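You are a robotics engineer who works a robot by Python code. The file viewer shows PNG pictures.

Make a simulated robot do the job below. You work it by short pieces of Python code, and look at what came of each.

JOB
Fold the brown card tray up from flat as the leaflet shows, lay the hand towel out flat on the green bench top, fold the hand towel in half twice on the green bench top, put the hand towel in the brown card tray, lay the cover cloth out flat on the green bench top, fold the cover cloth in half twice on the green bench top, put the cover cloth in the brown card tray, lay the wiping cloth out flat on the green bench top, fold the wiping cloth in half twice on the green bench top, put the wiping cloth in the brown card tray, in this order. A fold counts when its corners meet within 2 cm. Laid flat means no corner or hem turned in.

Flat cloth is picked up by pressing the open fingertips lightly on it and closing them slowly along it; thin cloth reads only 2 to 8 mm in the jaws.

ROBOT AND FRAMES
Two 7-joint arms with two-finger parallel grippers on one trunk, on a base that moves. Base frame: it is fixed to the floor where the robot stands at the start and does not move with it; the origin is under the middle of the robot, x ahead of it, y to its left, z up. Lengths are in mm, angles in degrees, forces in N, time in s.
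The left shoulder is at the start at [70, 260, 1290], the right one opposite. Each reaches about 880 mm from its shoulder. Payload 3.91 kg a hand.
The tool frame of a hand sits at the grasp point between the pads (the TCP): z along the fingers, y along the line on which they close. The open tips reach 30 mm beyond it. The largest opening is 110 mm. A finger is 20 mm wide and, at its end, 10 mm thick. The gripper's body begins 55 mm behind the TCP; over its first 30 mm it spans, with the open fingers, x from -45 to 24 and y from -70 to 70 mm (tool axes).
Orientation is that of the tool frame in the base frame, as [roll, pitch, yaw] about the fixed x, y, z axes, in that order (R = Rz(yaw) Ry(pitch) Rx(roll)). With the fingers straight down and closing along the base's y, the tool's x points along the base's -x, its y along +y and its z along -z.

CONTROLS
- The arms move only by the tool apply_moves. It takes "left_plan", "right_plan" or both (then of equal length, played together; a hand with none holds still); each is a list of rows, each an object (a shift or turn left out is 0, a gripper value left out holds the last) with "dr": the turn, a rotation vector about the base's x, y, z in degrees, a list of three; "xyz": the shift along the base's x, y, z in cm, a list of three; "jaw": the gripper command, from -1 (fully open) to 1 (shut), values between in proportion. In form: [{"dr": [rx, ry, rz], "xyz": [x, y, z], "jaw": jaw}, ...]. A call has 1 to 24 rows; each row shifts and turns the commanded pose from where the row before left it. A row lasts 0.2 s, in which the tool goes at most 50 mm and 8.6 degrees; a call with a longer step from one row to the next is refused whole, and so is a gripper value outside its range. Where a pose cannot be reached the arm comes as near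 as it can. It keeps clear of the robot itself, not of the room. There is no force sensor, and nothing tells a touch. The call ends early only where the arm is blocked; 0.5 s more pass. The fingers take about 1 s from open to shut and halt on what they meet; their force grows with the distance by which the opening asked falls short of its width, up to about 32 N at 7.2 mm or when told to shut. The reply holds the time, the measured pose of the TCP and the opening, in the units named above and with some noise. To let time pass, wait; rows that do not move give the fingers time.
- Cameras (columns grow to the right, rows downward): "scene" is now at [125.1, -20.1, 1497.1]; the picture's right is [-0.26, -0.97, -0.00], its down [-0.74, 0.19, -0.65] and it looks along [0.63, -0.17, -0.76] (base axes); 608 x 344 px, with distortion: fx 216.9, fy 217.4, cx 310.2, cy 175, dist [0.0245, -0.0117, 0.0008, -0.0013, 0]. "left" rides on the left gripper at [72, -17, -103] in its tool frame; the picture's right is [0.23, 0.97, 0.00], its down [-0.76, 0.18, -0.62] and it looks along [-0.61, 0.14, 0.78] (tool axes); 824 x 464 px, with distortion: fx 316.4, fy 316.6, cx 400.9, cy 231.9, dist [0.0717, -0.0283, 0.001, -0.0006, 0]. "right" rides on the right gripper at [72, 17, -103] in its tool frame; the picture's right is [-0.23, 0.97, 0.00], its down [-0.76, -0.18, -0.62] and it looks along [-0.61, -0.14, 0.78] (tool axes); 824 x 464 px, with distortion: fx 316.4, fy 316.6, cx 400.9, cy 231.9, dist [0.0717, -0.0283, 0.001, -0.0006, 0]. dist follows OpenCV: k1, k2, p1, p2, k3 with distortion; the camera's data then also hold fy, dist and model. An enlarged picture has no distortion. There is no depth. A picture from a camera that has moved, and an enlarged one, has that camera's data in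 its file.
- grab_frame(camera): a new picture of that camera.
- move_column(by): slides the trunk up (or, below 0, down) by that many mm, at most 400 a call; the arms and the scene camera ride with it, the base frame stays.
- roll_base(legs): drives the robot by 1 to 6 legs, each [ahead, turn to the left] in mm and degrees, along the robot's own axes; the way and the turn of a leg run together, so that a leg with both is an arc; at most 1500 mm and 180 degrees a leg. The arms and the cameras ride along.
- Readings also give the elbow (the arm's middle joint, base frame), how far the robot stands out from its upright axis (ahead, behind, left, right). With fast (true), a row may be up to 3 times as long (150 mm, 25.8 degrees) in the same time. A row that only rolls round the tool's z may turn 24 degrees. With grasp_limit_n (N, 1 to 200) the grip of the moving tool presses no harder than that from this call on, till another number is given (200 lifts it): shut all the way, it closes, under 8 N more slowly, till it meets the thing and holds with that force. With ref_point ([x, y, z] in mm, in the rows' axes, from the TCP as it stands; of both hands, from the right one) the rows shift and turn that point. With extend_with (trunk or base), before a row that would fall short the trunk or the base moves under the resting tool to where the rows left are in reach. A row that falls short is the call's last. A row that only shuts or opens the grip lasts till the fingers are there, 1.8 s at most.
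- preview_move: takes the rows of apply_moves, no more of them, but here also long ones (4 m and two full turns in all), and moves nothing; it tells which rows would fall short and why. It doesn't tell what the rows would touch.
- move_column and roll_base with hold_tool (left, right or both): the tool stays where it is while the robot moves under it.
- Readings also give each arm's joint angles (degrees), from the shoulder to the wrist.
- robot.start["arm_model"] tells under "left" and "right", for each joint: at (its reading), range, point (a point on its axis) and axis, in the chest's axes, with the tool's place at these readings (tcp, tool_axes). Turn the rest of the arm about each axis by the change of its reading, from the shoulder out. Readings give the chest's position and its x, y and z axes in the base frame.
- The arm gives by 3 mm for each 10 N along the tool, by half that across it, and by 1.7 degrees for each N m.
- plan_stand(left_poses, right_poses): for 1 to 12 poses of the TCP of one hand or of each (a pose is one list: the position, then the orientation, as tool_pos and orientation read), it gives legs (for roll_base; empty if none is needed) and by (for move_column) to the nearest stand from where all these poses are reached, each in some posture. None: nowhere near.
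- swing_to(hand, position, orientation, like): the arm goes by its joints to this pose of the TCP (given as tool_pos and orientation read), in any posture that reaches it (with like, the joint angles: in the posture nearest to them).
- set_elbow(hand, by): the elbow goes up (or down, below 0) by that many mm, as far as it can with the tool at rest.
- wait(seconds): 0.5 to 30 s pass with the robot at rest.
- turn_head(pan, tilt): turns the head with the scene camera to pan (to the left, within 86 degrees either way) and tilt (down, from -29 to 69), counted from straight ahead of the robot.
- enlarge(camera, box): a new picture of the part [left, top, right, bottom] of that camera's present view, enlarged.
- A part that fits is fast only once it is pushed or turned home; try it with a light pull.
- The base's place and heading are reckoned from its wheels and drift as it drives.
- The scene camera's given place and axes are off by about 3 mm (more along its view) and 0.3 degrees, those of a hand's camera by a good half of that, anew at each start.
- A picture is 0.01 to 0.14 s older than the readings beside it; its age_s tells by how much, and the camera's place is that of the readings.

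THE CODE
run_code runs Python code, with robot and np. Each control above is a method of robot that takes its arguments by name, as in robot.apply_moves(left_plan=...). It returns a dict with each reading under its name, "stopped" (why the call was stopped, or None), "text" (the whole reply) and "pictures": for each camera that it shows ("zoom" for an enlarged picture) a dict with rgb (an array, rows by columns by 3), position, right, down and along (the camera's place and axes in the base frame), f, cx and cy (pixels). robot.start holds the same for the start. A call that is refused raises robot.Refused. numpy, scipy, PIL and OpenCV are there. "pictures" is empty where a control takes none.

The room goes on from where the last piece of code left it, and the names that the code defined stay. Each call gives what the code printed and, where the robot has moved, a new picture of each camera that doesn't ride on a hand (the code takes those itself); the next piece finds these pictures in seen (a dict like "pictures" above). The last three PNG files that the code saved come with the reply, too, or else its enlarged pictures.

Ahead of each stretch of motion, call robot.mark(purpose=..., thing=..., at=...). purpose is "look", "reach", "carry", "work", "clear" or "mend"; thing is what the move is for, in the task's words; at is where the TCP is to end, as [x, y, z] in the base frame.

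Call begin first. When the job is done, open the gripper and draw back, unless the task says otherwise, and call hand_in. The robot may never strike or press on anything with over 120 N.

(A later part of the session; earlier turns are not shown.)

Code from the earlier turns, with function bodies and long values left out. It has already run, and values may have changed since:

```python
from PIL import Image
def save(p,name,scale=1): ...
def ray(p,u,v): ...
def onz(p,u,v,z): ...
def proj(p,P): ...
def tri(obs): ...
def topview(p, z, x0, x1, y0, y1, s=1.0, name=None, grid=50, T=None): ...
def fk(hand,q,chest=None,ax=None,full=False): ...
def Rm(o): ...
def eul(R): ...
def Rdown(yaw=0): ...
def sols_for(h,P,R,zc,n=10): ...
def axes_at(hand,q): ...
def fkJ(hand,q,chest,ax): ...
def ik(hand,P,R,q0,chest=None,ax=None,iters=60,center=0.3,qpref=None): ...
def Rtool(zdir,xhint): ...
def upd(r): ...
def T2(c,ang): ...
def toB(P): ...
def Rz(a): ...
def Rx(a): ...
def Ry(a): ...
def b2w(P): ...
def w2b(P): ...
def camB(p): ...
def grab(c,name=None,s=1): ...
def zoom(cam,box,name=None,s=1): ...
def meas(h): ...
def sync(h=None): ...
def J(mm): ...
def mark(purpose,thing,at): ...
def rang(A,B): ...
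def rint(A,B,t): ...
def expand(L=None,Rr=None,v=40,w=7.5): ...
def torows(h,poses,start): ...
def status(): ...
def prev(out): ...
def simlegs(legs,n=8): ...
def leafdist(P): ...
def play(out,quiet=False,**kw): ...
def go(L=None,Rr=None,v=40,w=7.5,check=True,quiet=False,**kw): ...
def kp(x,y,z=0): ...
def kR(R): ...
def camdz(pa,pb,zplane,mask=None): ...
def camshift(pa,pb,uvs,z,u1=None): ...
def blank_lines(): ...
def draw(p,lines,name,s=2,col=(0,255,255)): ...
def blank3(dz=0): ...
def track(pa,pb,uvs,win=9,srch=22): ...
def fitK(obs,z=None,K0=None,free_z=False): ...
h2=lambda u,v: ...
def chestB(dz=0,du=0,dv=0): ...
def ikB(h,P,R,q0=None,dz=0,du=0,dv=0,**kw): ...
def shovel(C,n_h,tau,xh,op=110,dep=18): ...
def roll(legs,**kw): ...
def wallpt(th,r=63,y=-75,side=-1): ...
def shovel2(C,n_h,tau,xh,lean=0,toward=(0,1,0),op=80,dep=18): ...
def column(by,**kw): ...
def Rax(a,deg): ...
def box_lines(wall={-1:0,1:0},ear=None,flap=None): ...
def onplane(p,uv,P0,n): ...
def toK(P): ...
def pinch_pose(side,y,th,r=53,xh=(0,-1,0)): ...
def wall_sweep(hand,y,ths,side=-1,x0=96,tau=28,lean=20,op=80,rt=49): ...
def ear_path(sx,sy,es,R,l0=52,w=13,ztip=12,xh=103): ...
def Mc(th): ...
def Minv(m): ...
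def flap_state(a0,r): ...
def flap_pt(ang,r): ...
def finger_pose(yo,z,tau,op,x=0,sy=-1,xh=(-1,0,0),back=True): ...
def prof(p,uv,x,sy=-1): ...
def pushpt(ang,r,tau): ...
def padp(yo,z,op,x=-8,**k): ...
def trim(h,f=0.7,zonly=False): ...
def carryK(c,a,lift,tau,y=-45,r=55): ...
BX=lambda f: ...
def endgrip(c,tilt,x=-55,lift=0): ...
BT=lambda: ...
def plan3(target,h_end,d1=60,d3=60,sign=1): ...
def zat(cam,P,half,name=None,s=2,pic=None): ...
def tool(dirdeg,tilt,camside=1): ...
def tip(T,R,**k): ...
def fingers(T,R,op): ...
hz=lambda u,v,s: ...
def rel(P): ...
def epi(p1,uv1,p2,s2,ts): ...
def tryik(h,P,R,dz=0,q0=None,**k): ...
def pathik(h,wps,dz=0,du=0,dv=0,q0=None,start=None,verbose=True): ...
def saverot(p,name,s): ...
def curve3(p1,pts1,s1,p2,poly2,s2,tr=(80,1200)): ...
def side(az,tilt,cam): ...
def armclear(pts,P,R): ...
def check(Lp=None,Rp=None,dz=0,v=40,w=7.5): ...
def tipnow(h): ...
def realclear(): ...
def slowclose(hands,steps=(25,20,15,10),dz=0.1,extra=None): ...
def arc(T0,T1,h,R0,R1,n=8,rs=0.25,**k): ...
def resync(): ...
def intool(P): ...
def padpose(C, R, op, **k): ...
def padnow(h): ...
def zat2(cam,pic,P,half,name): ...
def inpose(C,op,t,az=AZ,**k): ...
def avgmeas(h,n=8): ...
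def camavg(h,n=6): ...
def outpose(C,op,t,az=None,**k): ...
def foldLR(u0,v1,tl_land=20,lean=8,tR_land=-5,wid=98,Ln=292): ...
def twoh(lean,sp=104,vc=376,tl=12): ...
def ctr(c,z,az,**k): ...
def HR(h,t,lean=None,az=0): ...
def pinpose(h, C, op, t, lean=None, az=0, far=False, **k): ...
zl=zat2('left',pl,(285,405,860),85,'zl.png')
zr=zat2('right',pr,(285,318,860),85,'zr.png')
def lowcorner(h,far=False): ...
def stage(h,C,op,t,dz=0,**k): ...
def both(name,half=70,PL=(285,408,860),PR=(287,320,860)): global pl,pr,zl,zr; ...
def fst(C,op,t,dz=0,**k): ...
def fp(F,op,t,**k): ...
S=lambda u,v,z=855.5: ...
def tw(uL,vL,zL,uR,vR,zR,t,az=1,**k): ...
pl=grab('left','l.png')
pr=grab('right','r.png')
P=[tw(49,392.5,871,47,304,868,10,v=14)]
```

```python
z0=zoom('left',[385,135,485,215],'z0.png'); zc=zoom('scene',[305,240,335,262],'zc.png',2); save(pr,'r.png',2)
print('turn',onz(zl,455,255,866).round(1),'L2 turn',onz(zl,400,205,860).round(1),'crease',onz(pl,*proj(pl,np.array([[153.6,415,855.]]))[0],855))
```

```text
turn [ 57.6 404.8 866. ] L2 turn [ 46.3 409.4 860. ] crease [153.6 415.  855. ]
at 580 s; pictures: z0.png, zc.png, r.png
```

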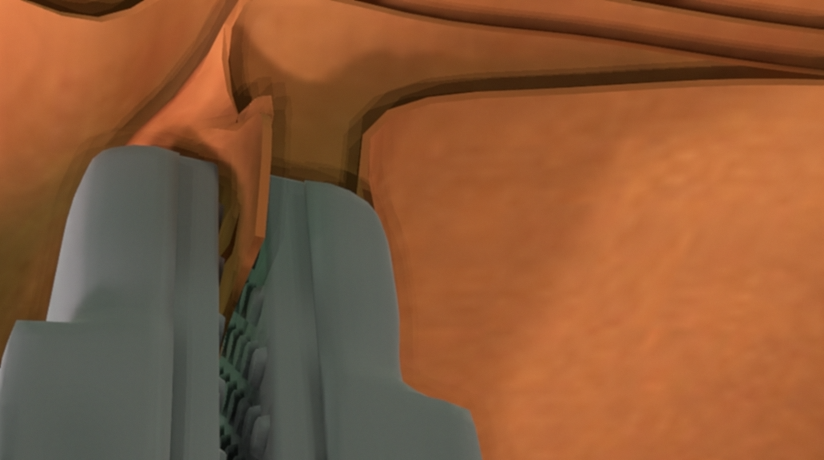

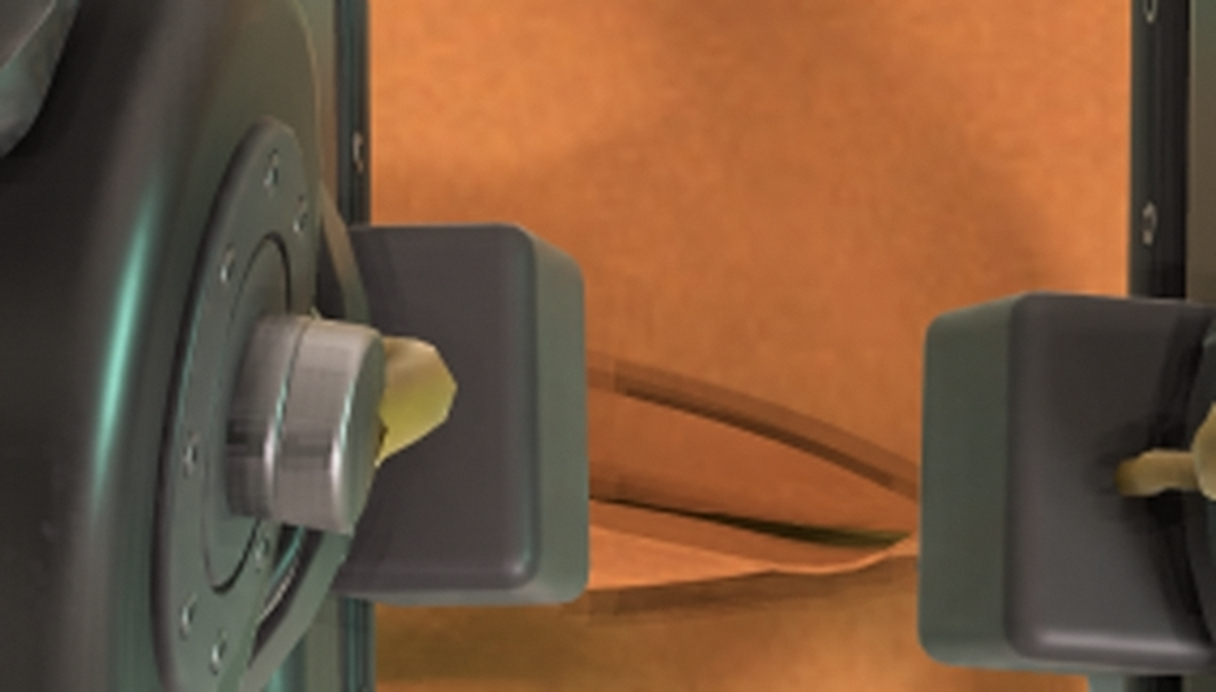

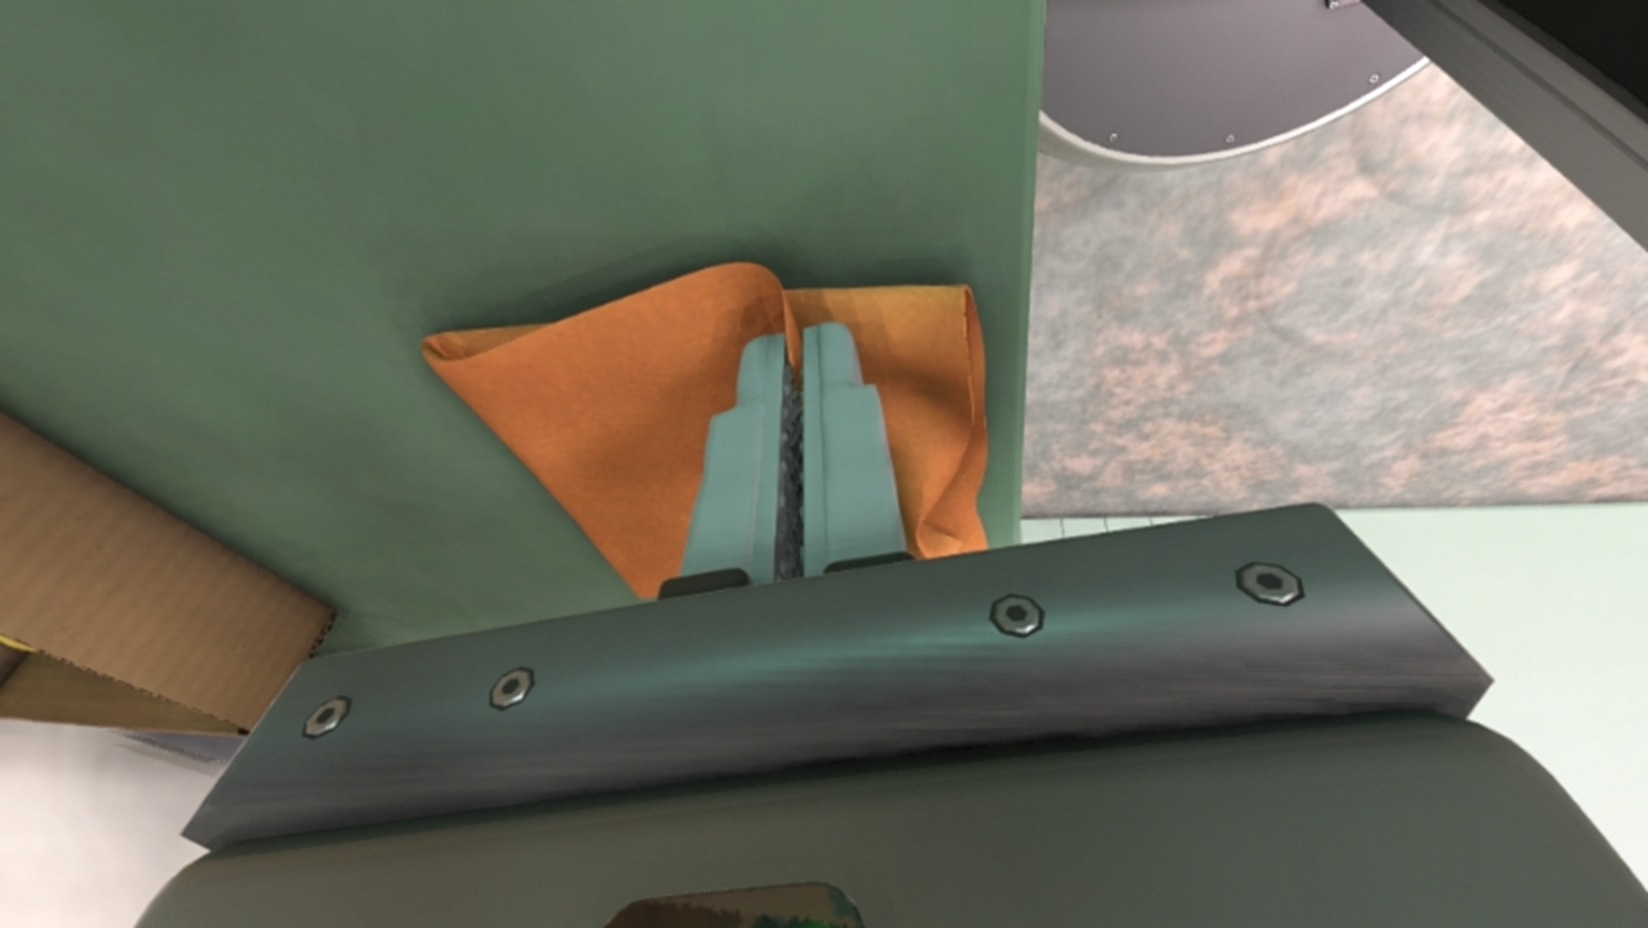

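```python
P=[tw(38,395.5,864,43,306.5,861,7,v=8)]
go([p[0] for p in P],[p[1] for p in P],quiet=True)
FL=lowcorner('left',True); FR=lowcorner('right',True); print(FL,FR)
FL=np.array([39.5,405,862.]); FR=np.array([44.5,297.5,859.5])
Lp=[pinpose('left',FL,op,t,az=1,far=True) for op,t in((12,4),(22,0),(32,-3),(42,-4))]
Rp=[pinpose('right',FR,op,t,az=1,far=True) for op,t in((12,4),(22,0),(32,-3),(42,-4))]
go(Lp,Rp,quiet=True); status()
a=both('m.png',half=95,PL=(40,405,860),PR=(40,300,860)); zc=zoom('scene',[295,235,350,280],'zc.png',2)
```

```text
[ 40.3 402.4 860.1] [ 45.3 298.2 857.3]
left at [ 20.8 400.2 891. ] err [ 0.1 -1.3 -3.5] ang 0.2 open 42.4 q [61, 4, -119, 105, -54, -33, 92] elb [ 140.  652. 1229.]
right at [ 26.4 299.8 888.8] err [ 0.8 -0.5 -3.2] ang 0.3 open 42.0 q [55, 19, -111, 112, -58, -39, 84] elb [ 138.   37. 1205.]
at 582 s; pictures: scene, m.png, zc.png
```

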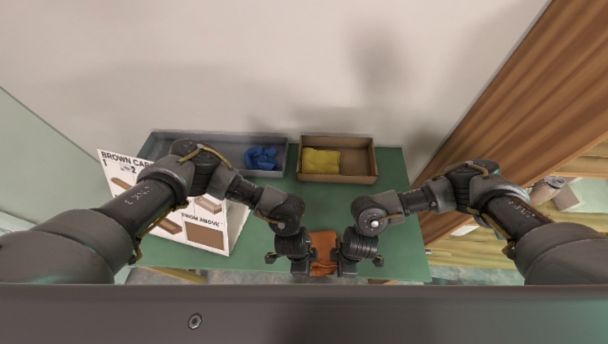

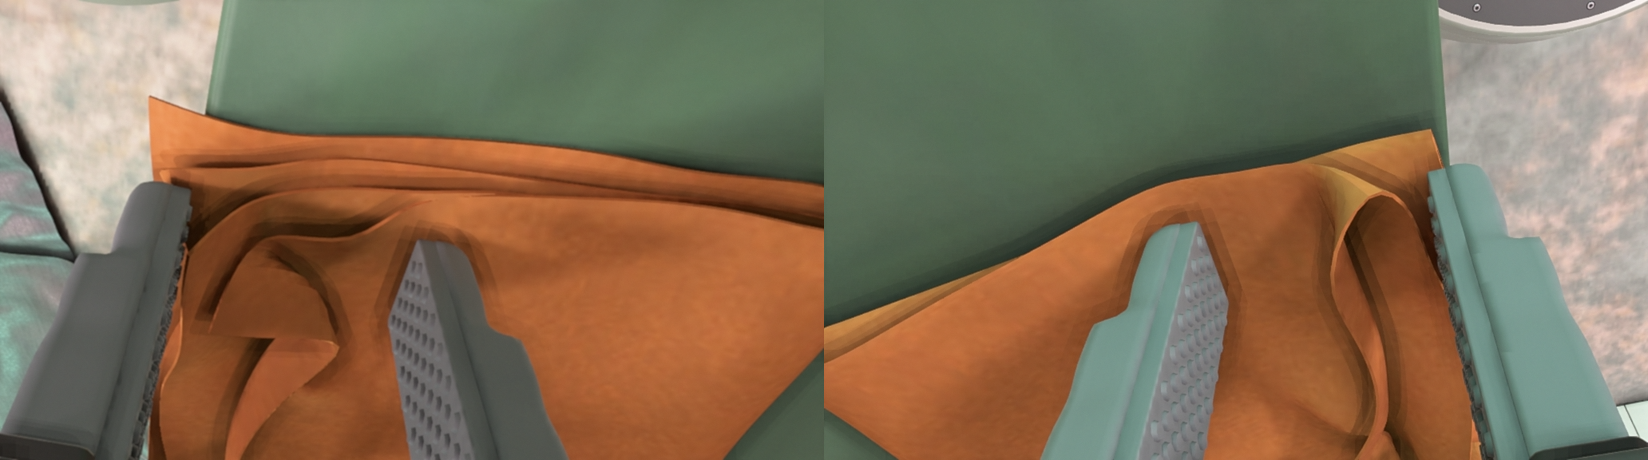

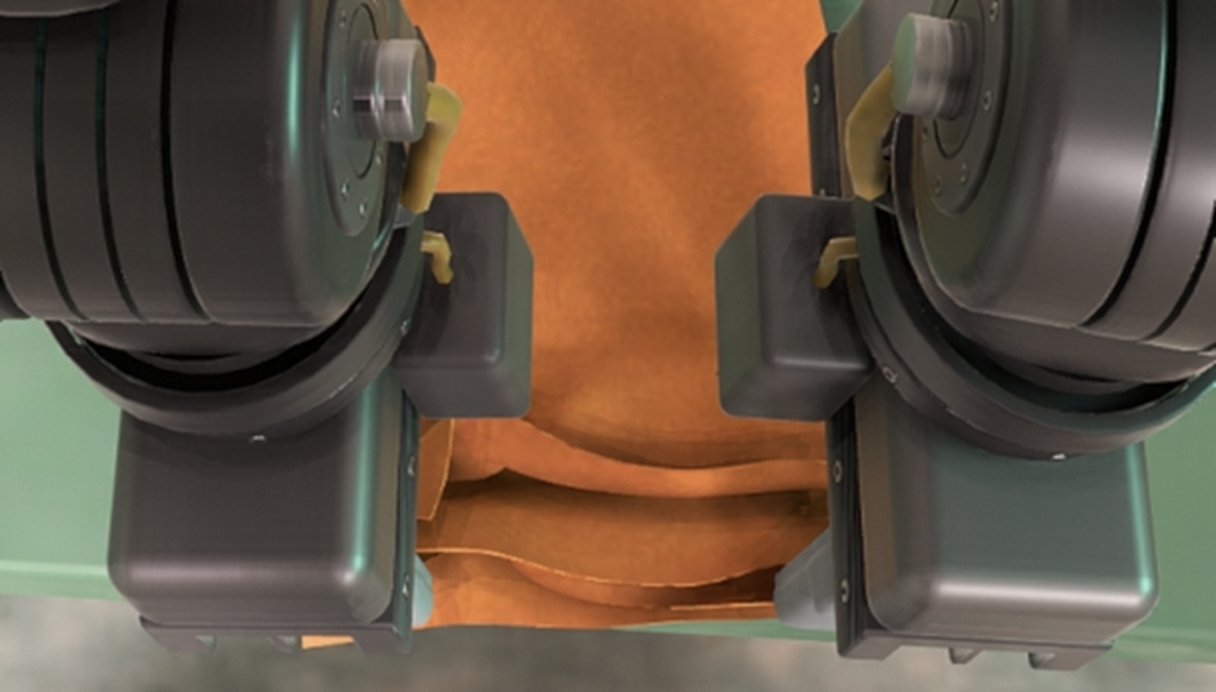

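```python
print(lowcorner('left',True),lowcorner('left'),lowcorner('right',True),lowcorner('right'))
print('L4',onz(zl,150,96,850).round(1),'L3',onz(zl,161,172,857).round(1))
for z in (862,872,882): print(z,'corner?',onz(zl,210,335,z).round(1),'kink',onz(zl,335,345,z).round(1),'side',onz(zl,265,245,z).round(1))
print('tri',tri([(zl,210,335),(zc,*hz(430,520,2))]),tri([(zl,335,345),(zc,*hz(452,420,2))]))
print('R lower spine end',onz(zr,607,130,855).round(1),'top',onz(zr,560,193,868).round(1))
z0=zoom('left',[290,110,470,290],'z0.png'); save(pl,'l.png'); save(pr,'r.png')
```

```text
[ 39.8 403.6 858.4] [ -2.5 403.5 861.4] [ 45.4 297.  856.4] [  3.5 295.6 859.1]
L4 [-13.7 411.2 850. ] L3 [ -8.9 400.6 857. ]
862 corner? [  6.6 365.6 862. ] kink [ 33.5 371.8 862. ] side [ 13.3 393.8 862. ]
872 corner? [  6.9 376.1 872. ] kink [ 31.5 381.8 872. ] side [ 13.1 402.  872. ]
882 corner? [  7.3 386.6 882. ] kink [ 29.6 391.8 882. ] side [ 12.9 410.1 882. ]
tri (array([  7.1, 385. , 880.4]), [0.2, 0.2]) (array([ 30.1, 381.3, 871.1]), [1.6, 1.6])
R lower spine end [  0.  292.3 855. ] top [ 11. 294. 868.]
at 582 s; pictures: z0.png, l.png, r.png
```

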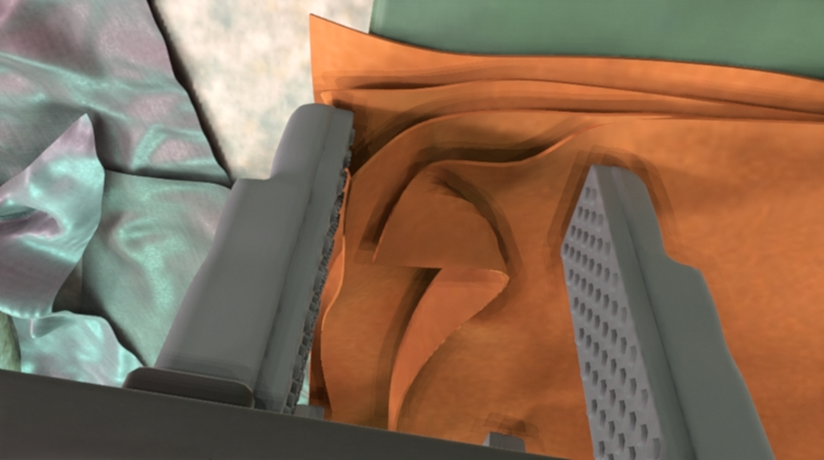

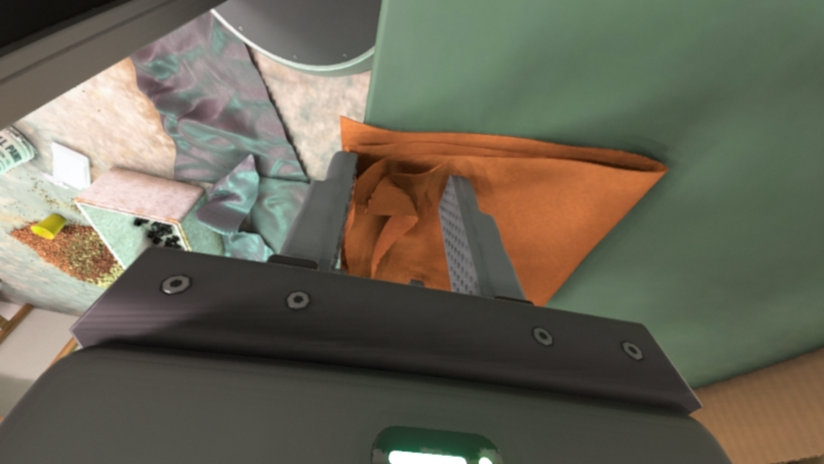

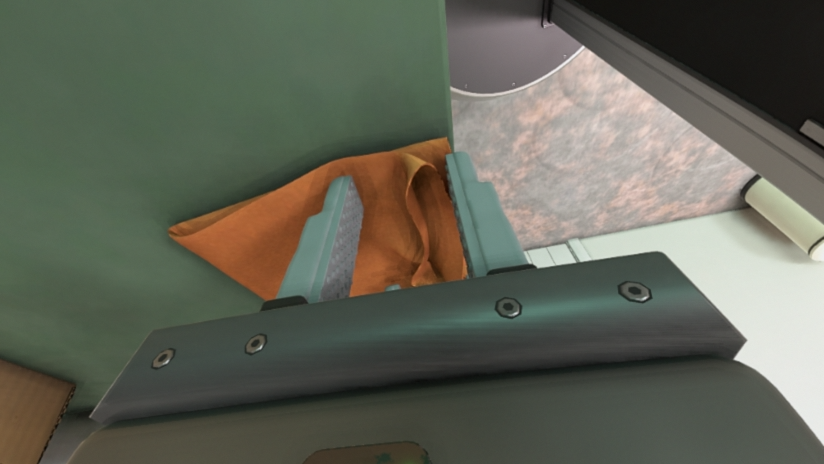

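```python
def fl(F,op=50,t=-7,**k): return pinpose('left',F,op,t,az=1,far=True,**k)
def fr(F,op=50,t=-7,**k): return pinpose('right',F,op,t,az=1,far=True,**k)
Lp=[fl((42,400,868)),fl((40,394,866)),fl((32,394,865.5)),fl((24,395,865.5)),fl((16,398,865.5)),fl((8,402,865)),fl((1,407,863.5))]
Rp=[fr((45.5,297.5,855.0)),None,None,None,None,None,None]
check(Lp,Rp)
go(Lp,Rp,quiet=True); print(lowcorner('left',True),lowcorner('right',True))
pl=grab('left'); z0=zat2('left',pl,(15,400,860),90,'z0.png'); zc=zoom('scene',[295,235,350,283],'zc.png',2)
```

```text
left rows 7 err 0 margin 19 leaf 54 shelf 568 bodyz 938 q [52, 7, -110, 109, -65, -38, 93] elb [ 110.  670. 1187.]
right rows 7 err 0 margin 21 leaf 314 shelf 165 bodyz 930 q [51, 21, -104, 111, -63, -36, 81] elb [ 122.   25. 1192.]
every row is in reach
[  1.3 406.2 859.3] [ 47.1 297.3 852.1]
at 584 s; pictures: scene, z0.png, zc.png
```

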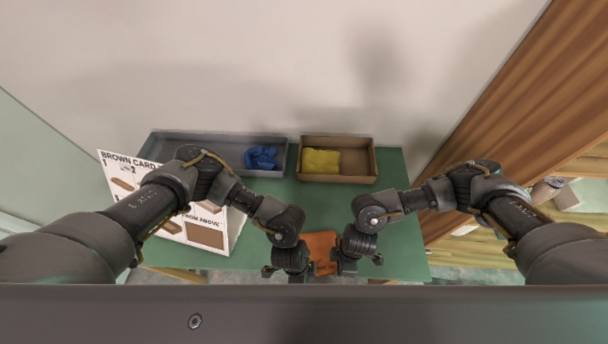

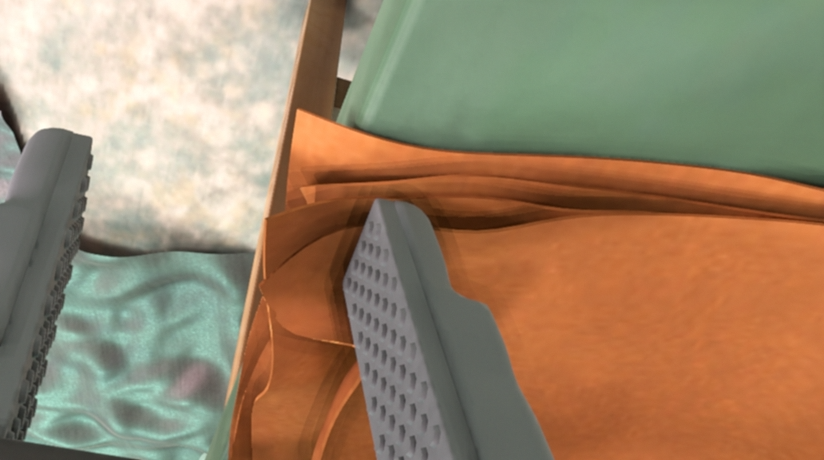

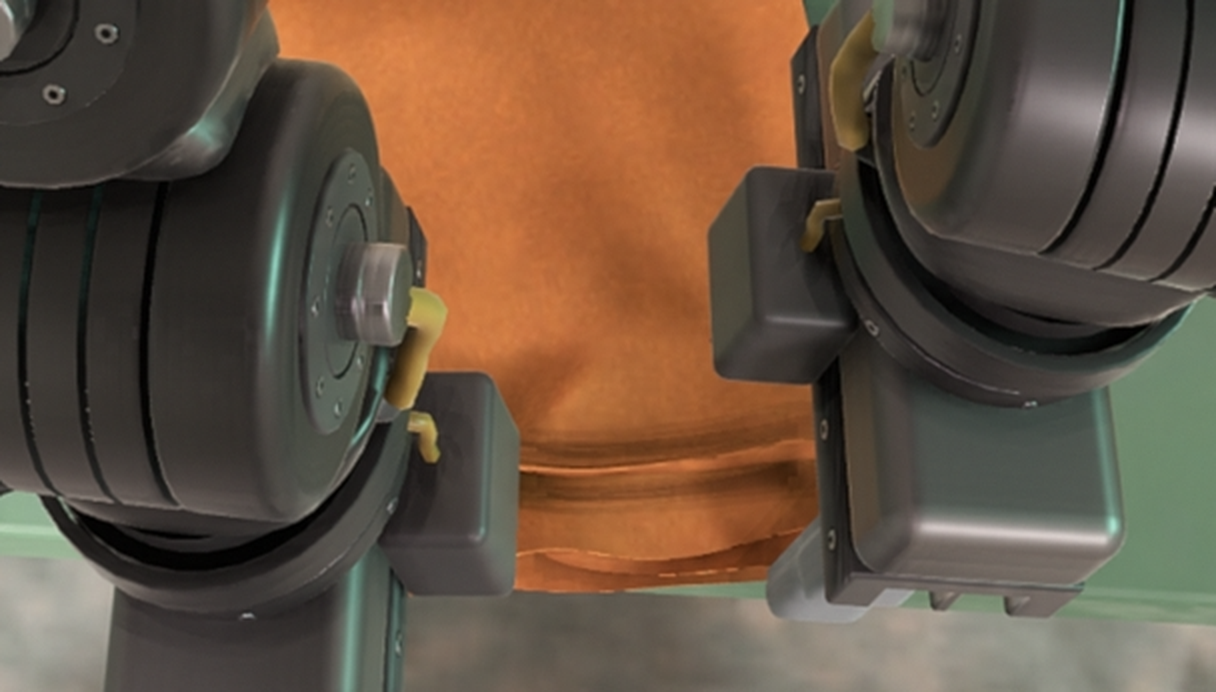

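```python
Lp=[fl((3,407,857.5)),None,None,None,None,None,None]
Rp=[fr((44,303,866)),fr((38,311,865)),fr((28,313,866)),fr((19,313,867)),fr((10,312,866)),fr((2,310,863.5)),fr((-3,308,861))]
check(Lp,Rp)
go(Lp,Rp,quiet=True); print(lowcorner('left',True),lowcorner('right',True))
a=both('m.png',half=95,PL=(15,395,860),PR=(15,310,860)); zc=zoom('scene',[295,235,350,283],'zc.png',2)
```

```text
left rows 7 err 0 margin 19 leaf 54 shelf 591 bodyz 932 q [51, 7, -109, 108, -65, -38, 91] elb [ 105.  673. 1181.]
right rows 7 err 0 margin 19 leaf 299 shelf 171 bodyz 936 q [50, 17, -109, 116, -64, -42, 91] elb [ 120.   48. 1180.]
every row is in reach
[  3.9 406.6 853.9] [ -2.4 307.4 859.7]
at 587 s; pictures: scene, m.png, zc.png
```

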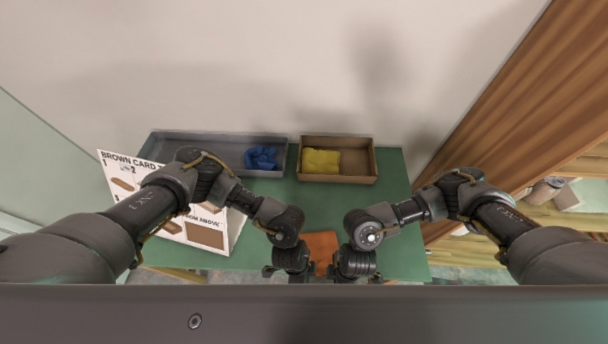

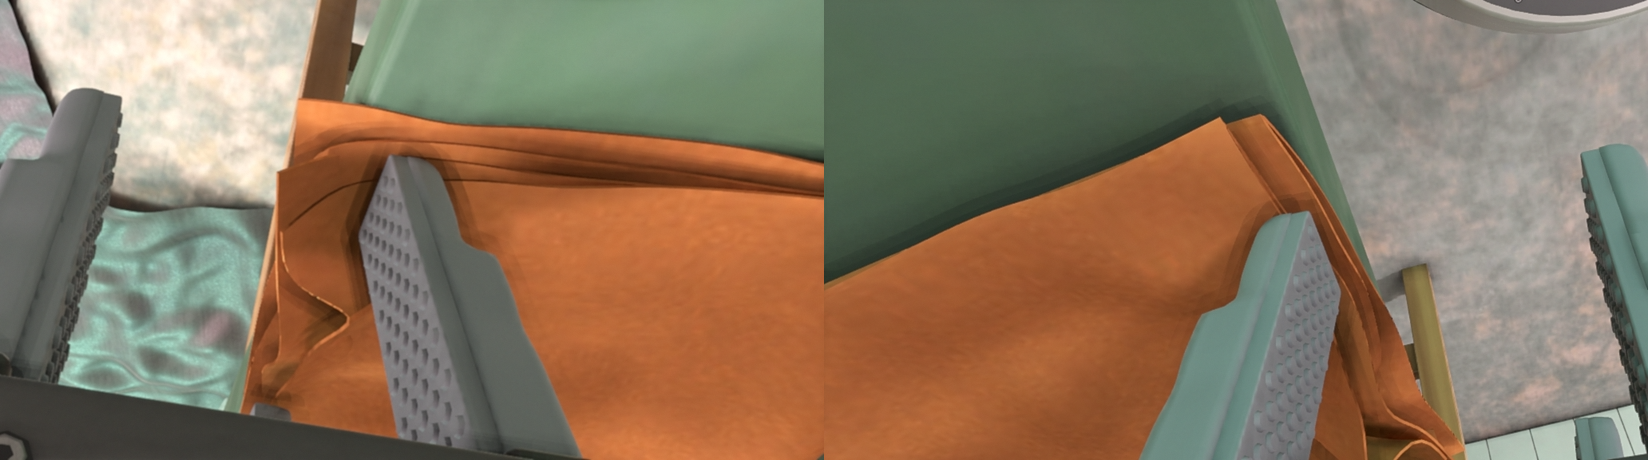

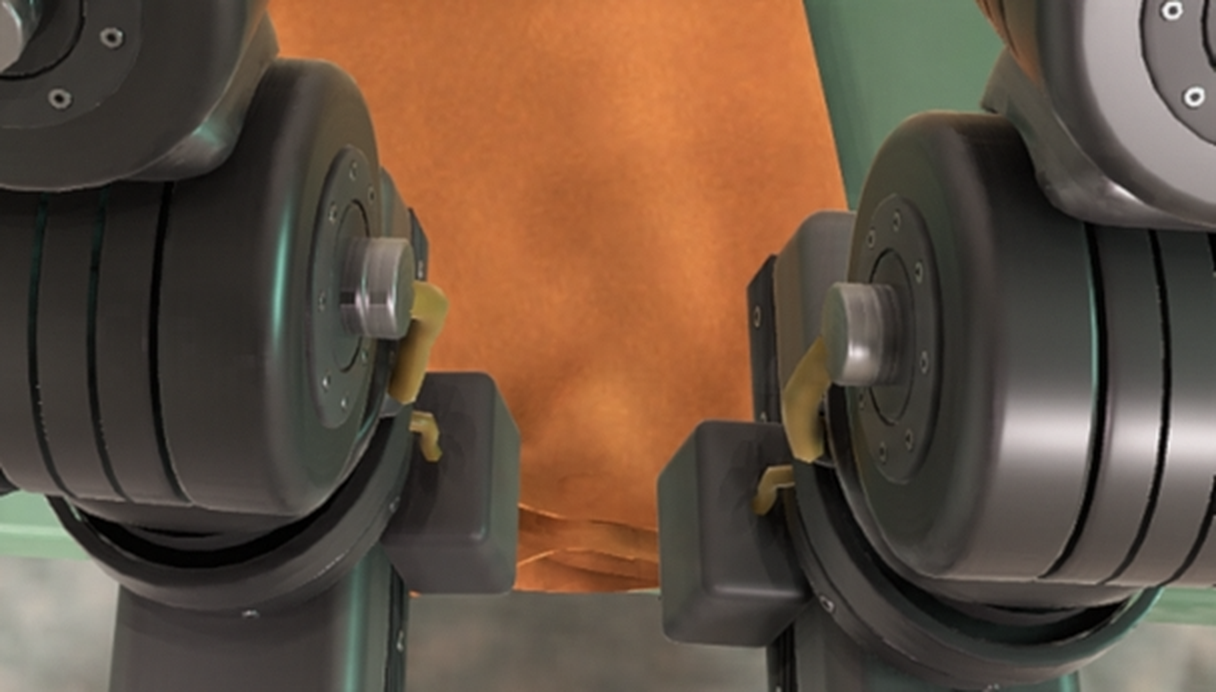

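```python
go([None,fl((4,407,855.0))],[fr((5,299,864)),fr((6,298,854.0))],quiet=True); print(lowcorner('left',True),lowcorner('right',True))
go([fl((40,407,854.5),v=9)],[fr((42,298,853.5),v=9)],quiet=True); print(lowcorner('left',True),lowcorner('right',True))
go([fl((40,403,868),v=8)],None,quiet=True)
a=both('m.png',half=80,PL=(35,400,860),PR=(35,305,860)); zc=zoom('scene',[285,215,360,280],'zc.png',2); save(pl,'l.png')
```

```text
[  3.9 406.8 854.7] [  5.5 297.7 853.7]
[ 40.5 406.8 854.2] [ 40.2 299.4 853. ]
at 590 s; pictures: scene, m.png, zc.png, l.png
```

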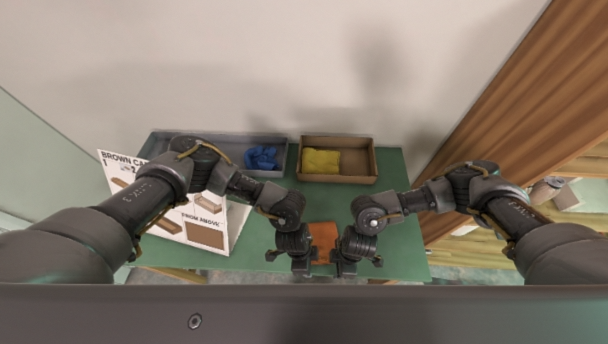

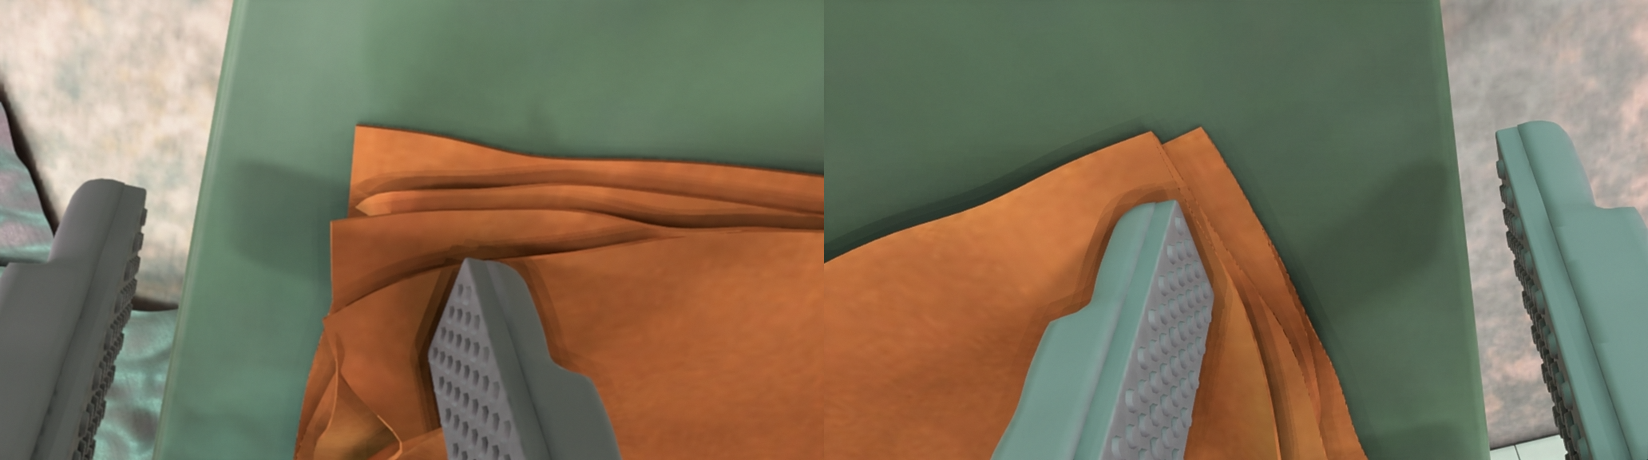

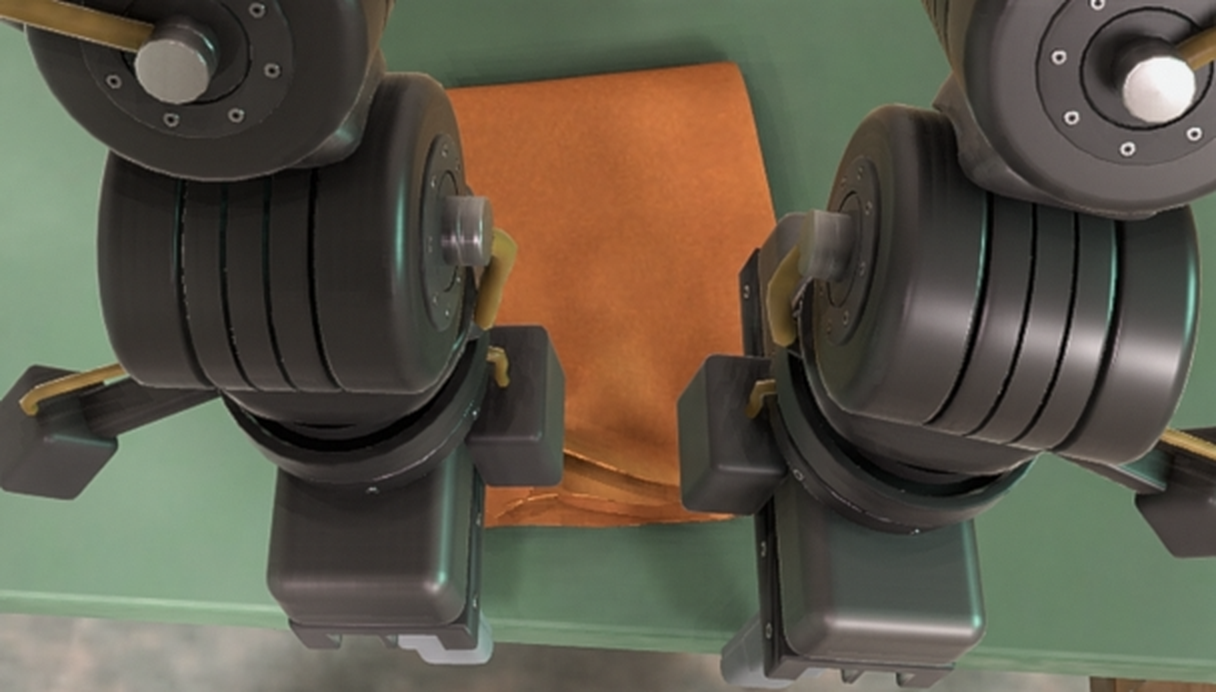

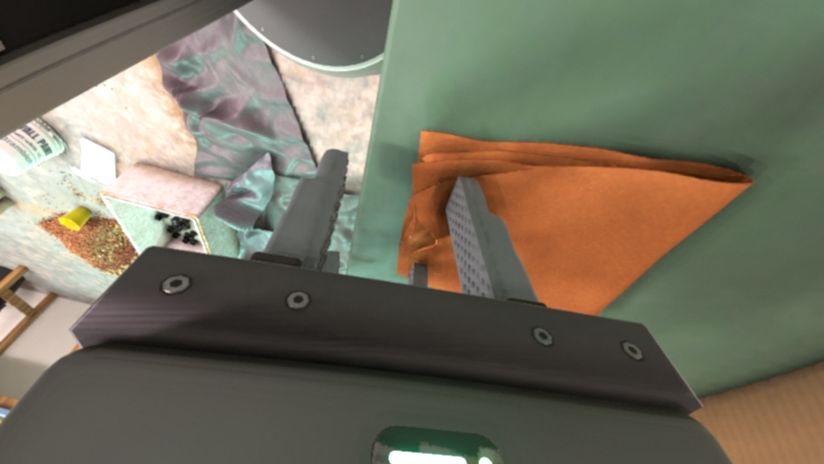

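```python
for n,q,zs_ in(('L4',(357,125),(852,856)),('L3',(355,207),(856,860)),('L2',(331,222),(860,866)),('L1',(324,320),(864,870,876)),('kink',(402,445),(870,878))): print(n,[onz(zl,*q,z).round(1).tolist() for z in zs_])
print(lowcorner('left',True)); z0=zoom('left',[395,120,495,270],'z0.png'); save(pr,'r.png',2)
```

```text
L4 [[20.7, 410.4, 852.0], [20.6, 412.7, 856.0]]
L3 [[24.4, 397.7, 856.0], [24.1, 400.5, 860.0]]
L2 [[21.0, 396.3, 860.0], [20.7, 400.6, 866.0]]
L1 [[24.8, 378.0, 864.0], [24.4, 383.4, 870.0], [23.9, 388.7, 876.0]]
kink [[46.7, 357.4, 870.0], [44.6, 366.3, 878.0]]
[ 41.5 402.3 867.1]
at 590 s; pictures: z0.png, r.png
```

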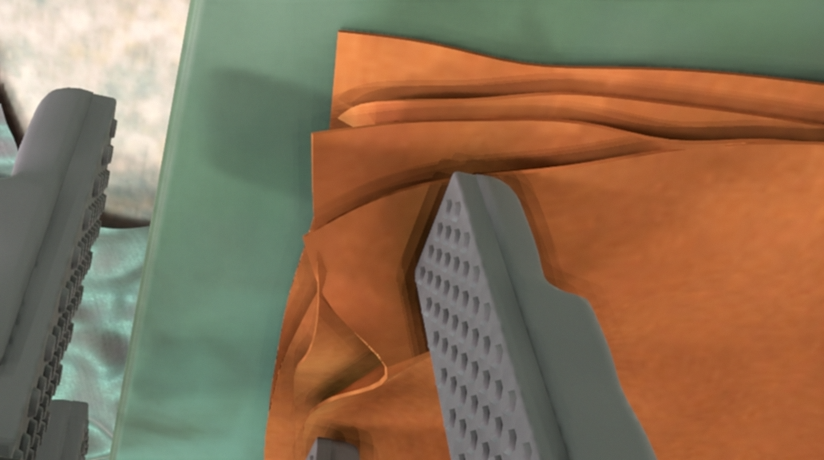

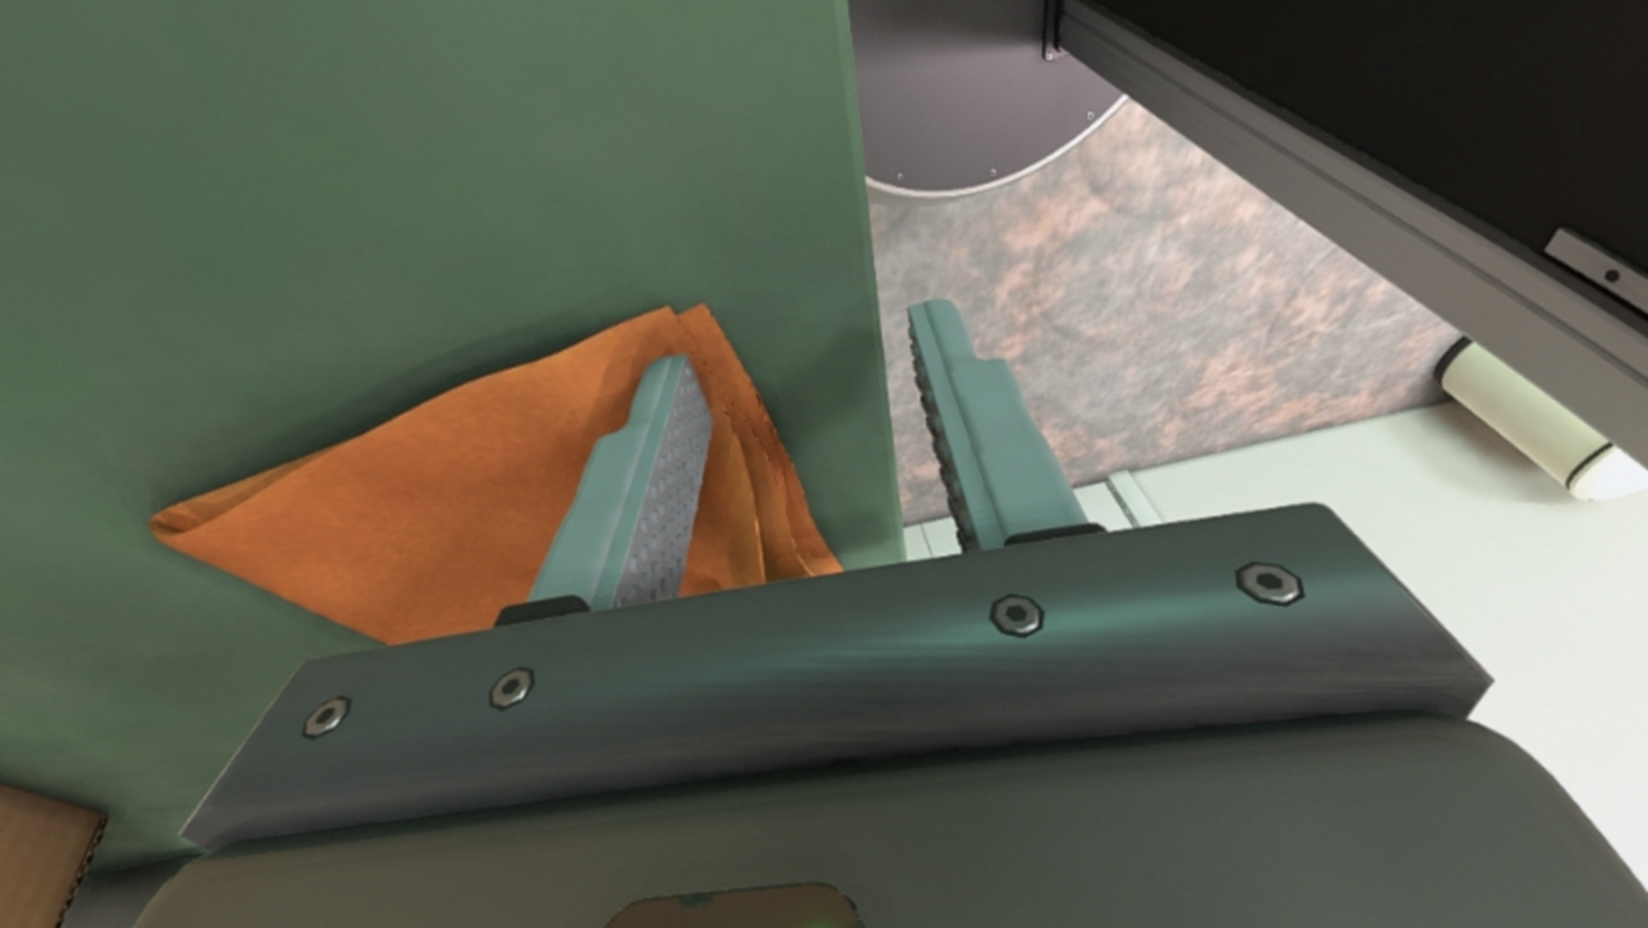

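```python
Lp=[fl((33,392,879),lean=15,v=12),fl((29,384.5,875),lean=15),fl((29,384.5,854.5),lean=15,v=8)]
L2=[fl((27.5,397,854.5),lean=15,v=5)]
check(Lp+L2,None)
go(Lp,None,quiet=True); print(lowcorner('left',True))
pl=grab('left'); z0=zat2('left',pl,(35,390,858),75,None)
go(L2,None,quiet=True); print(lowcorner('left',True))
pl=grab('left'); z1=zat2('left',pl,(35,390,858),75,None)
Image.fromarray(np.hstack([z0['rgb'],z1['rgb']])).save('m.png')
```

```text
left rows 9 err 0 margin 23 leaf 59 shelf 571 bodyz 927 q [49, 11, -103, 105, -61, -36, 79] elb [  93.  698. 1174.]
every row is in reach
[ 31.  383.1 854.5]
[ 29.7 395.3 854.2]
at 593 s; pictures: scene, m.png
```

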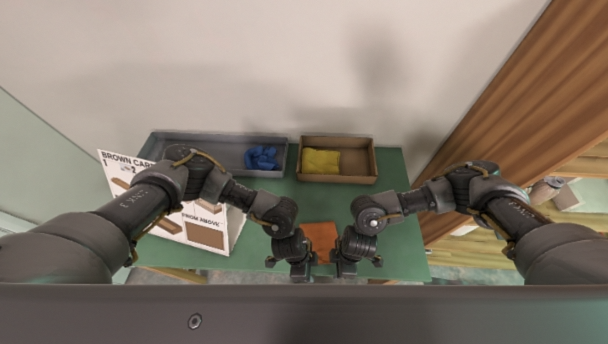

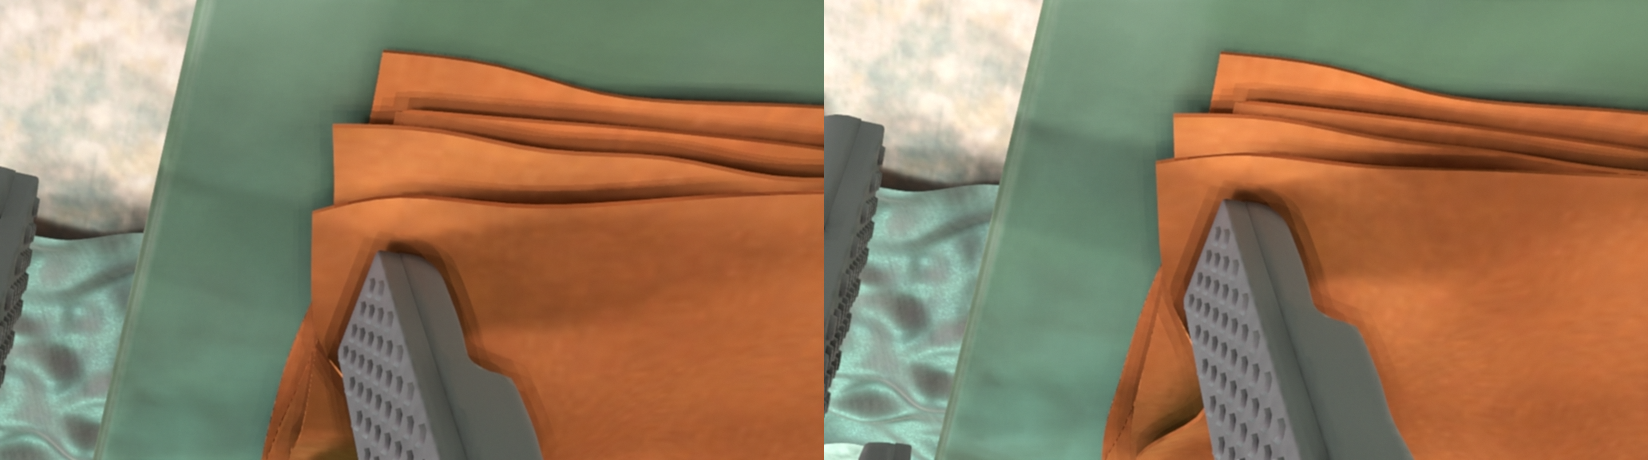

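```python
go([fl((27,408,854.5),lean=15,v=5)],None,quiet=True)
pl=grab('left'); z0=zat2('left',pl,(35,395,858),75,None)
go([fl((27,410,866),lean=15,v=6),fl((27,416,890),lean=15,v=15)],[dict(d=[0,0,12]),dict(d=[0,-4,22])],quiet=True)
pl=grab('left'); z1=zat2('left',pl,(35,395,858),65,None)
Image.fromarray(np.hstack([z0['rgb'],z1['rgb']])).save('m.png'); pr=grab('right','r.png',2); zc=zoom('scene',[285,215,360,280],'zc.png',2)
```

```text
at 595 s; pictures: scene, m.png, r.png, zc.png
```

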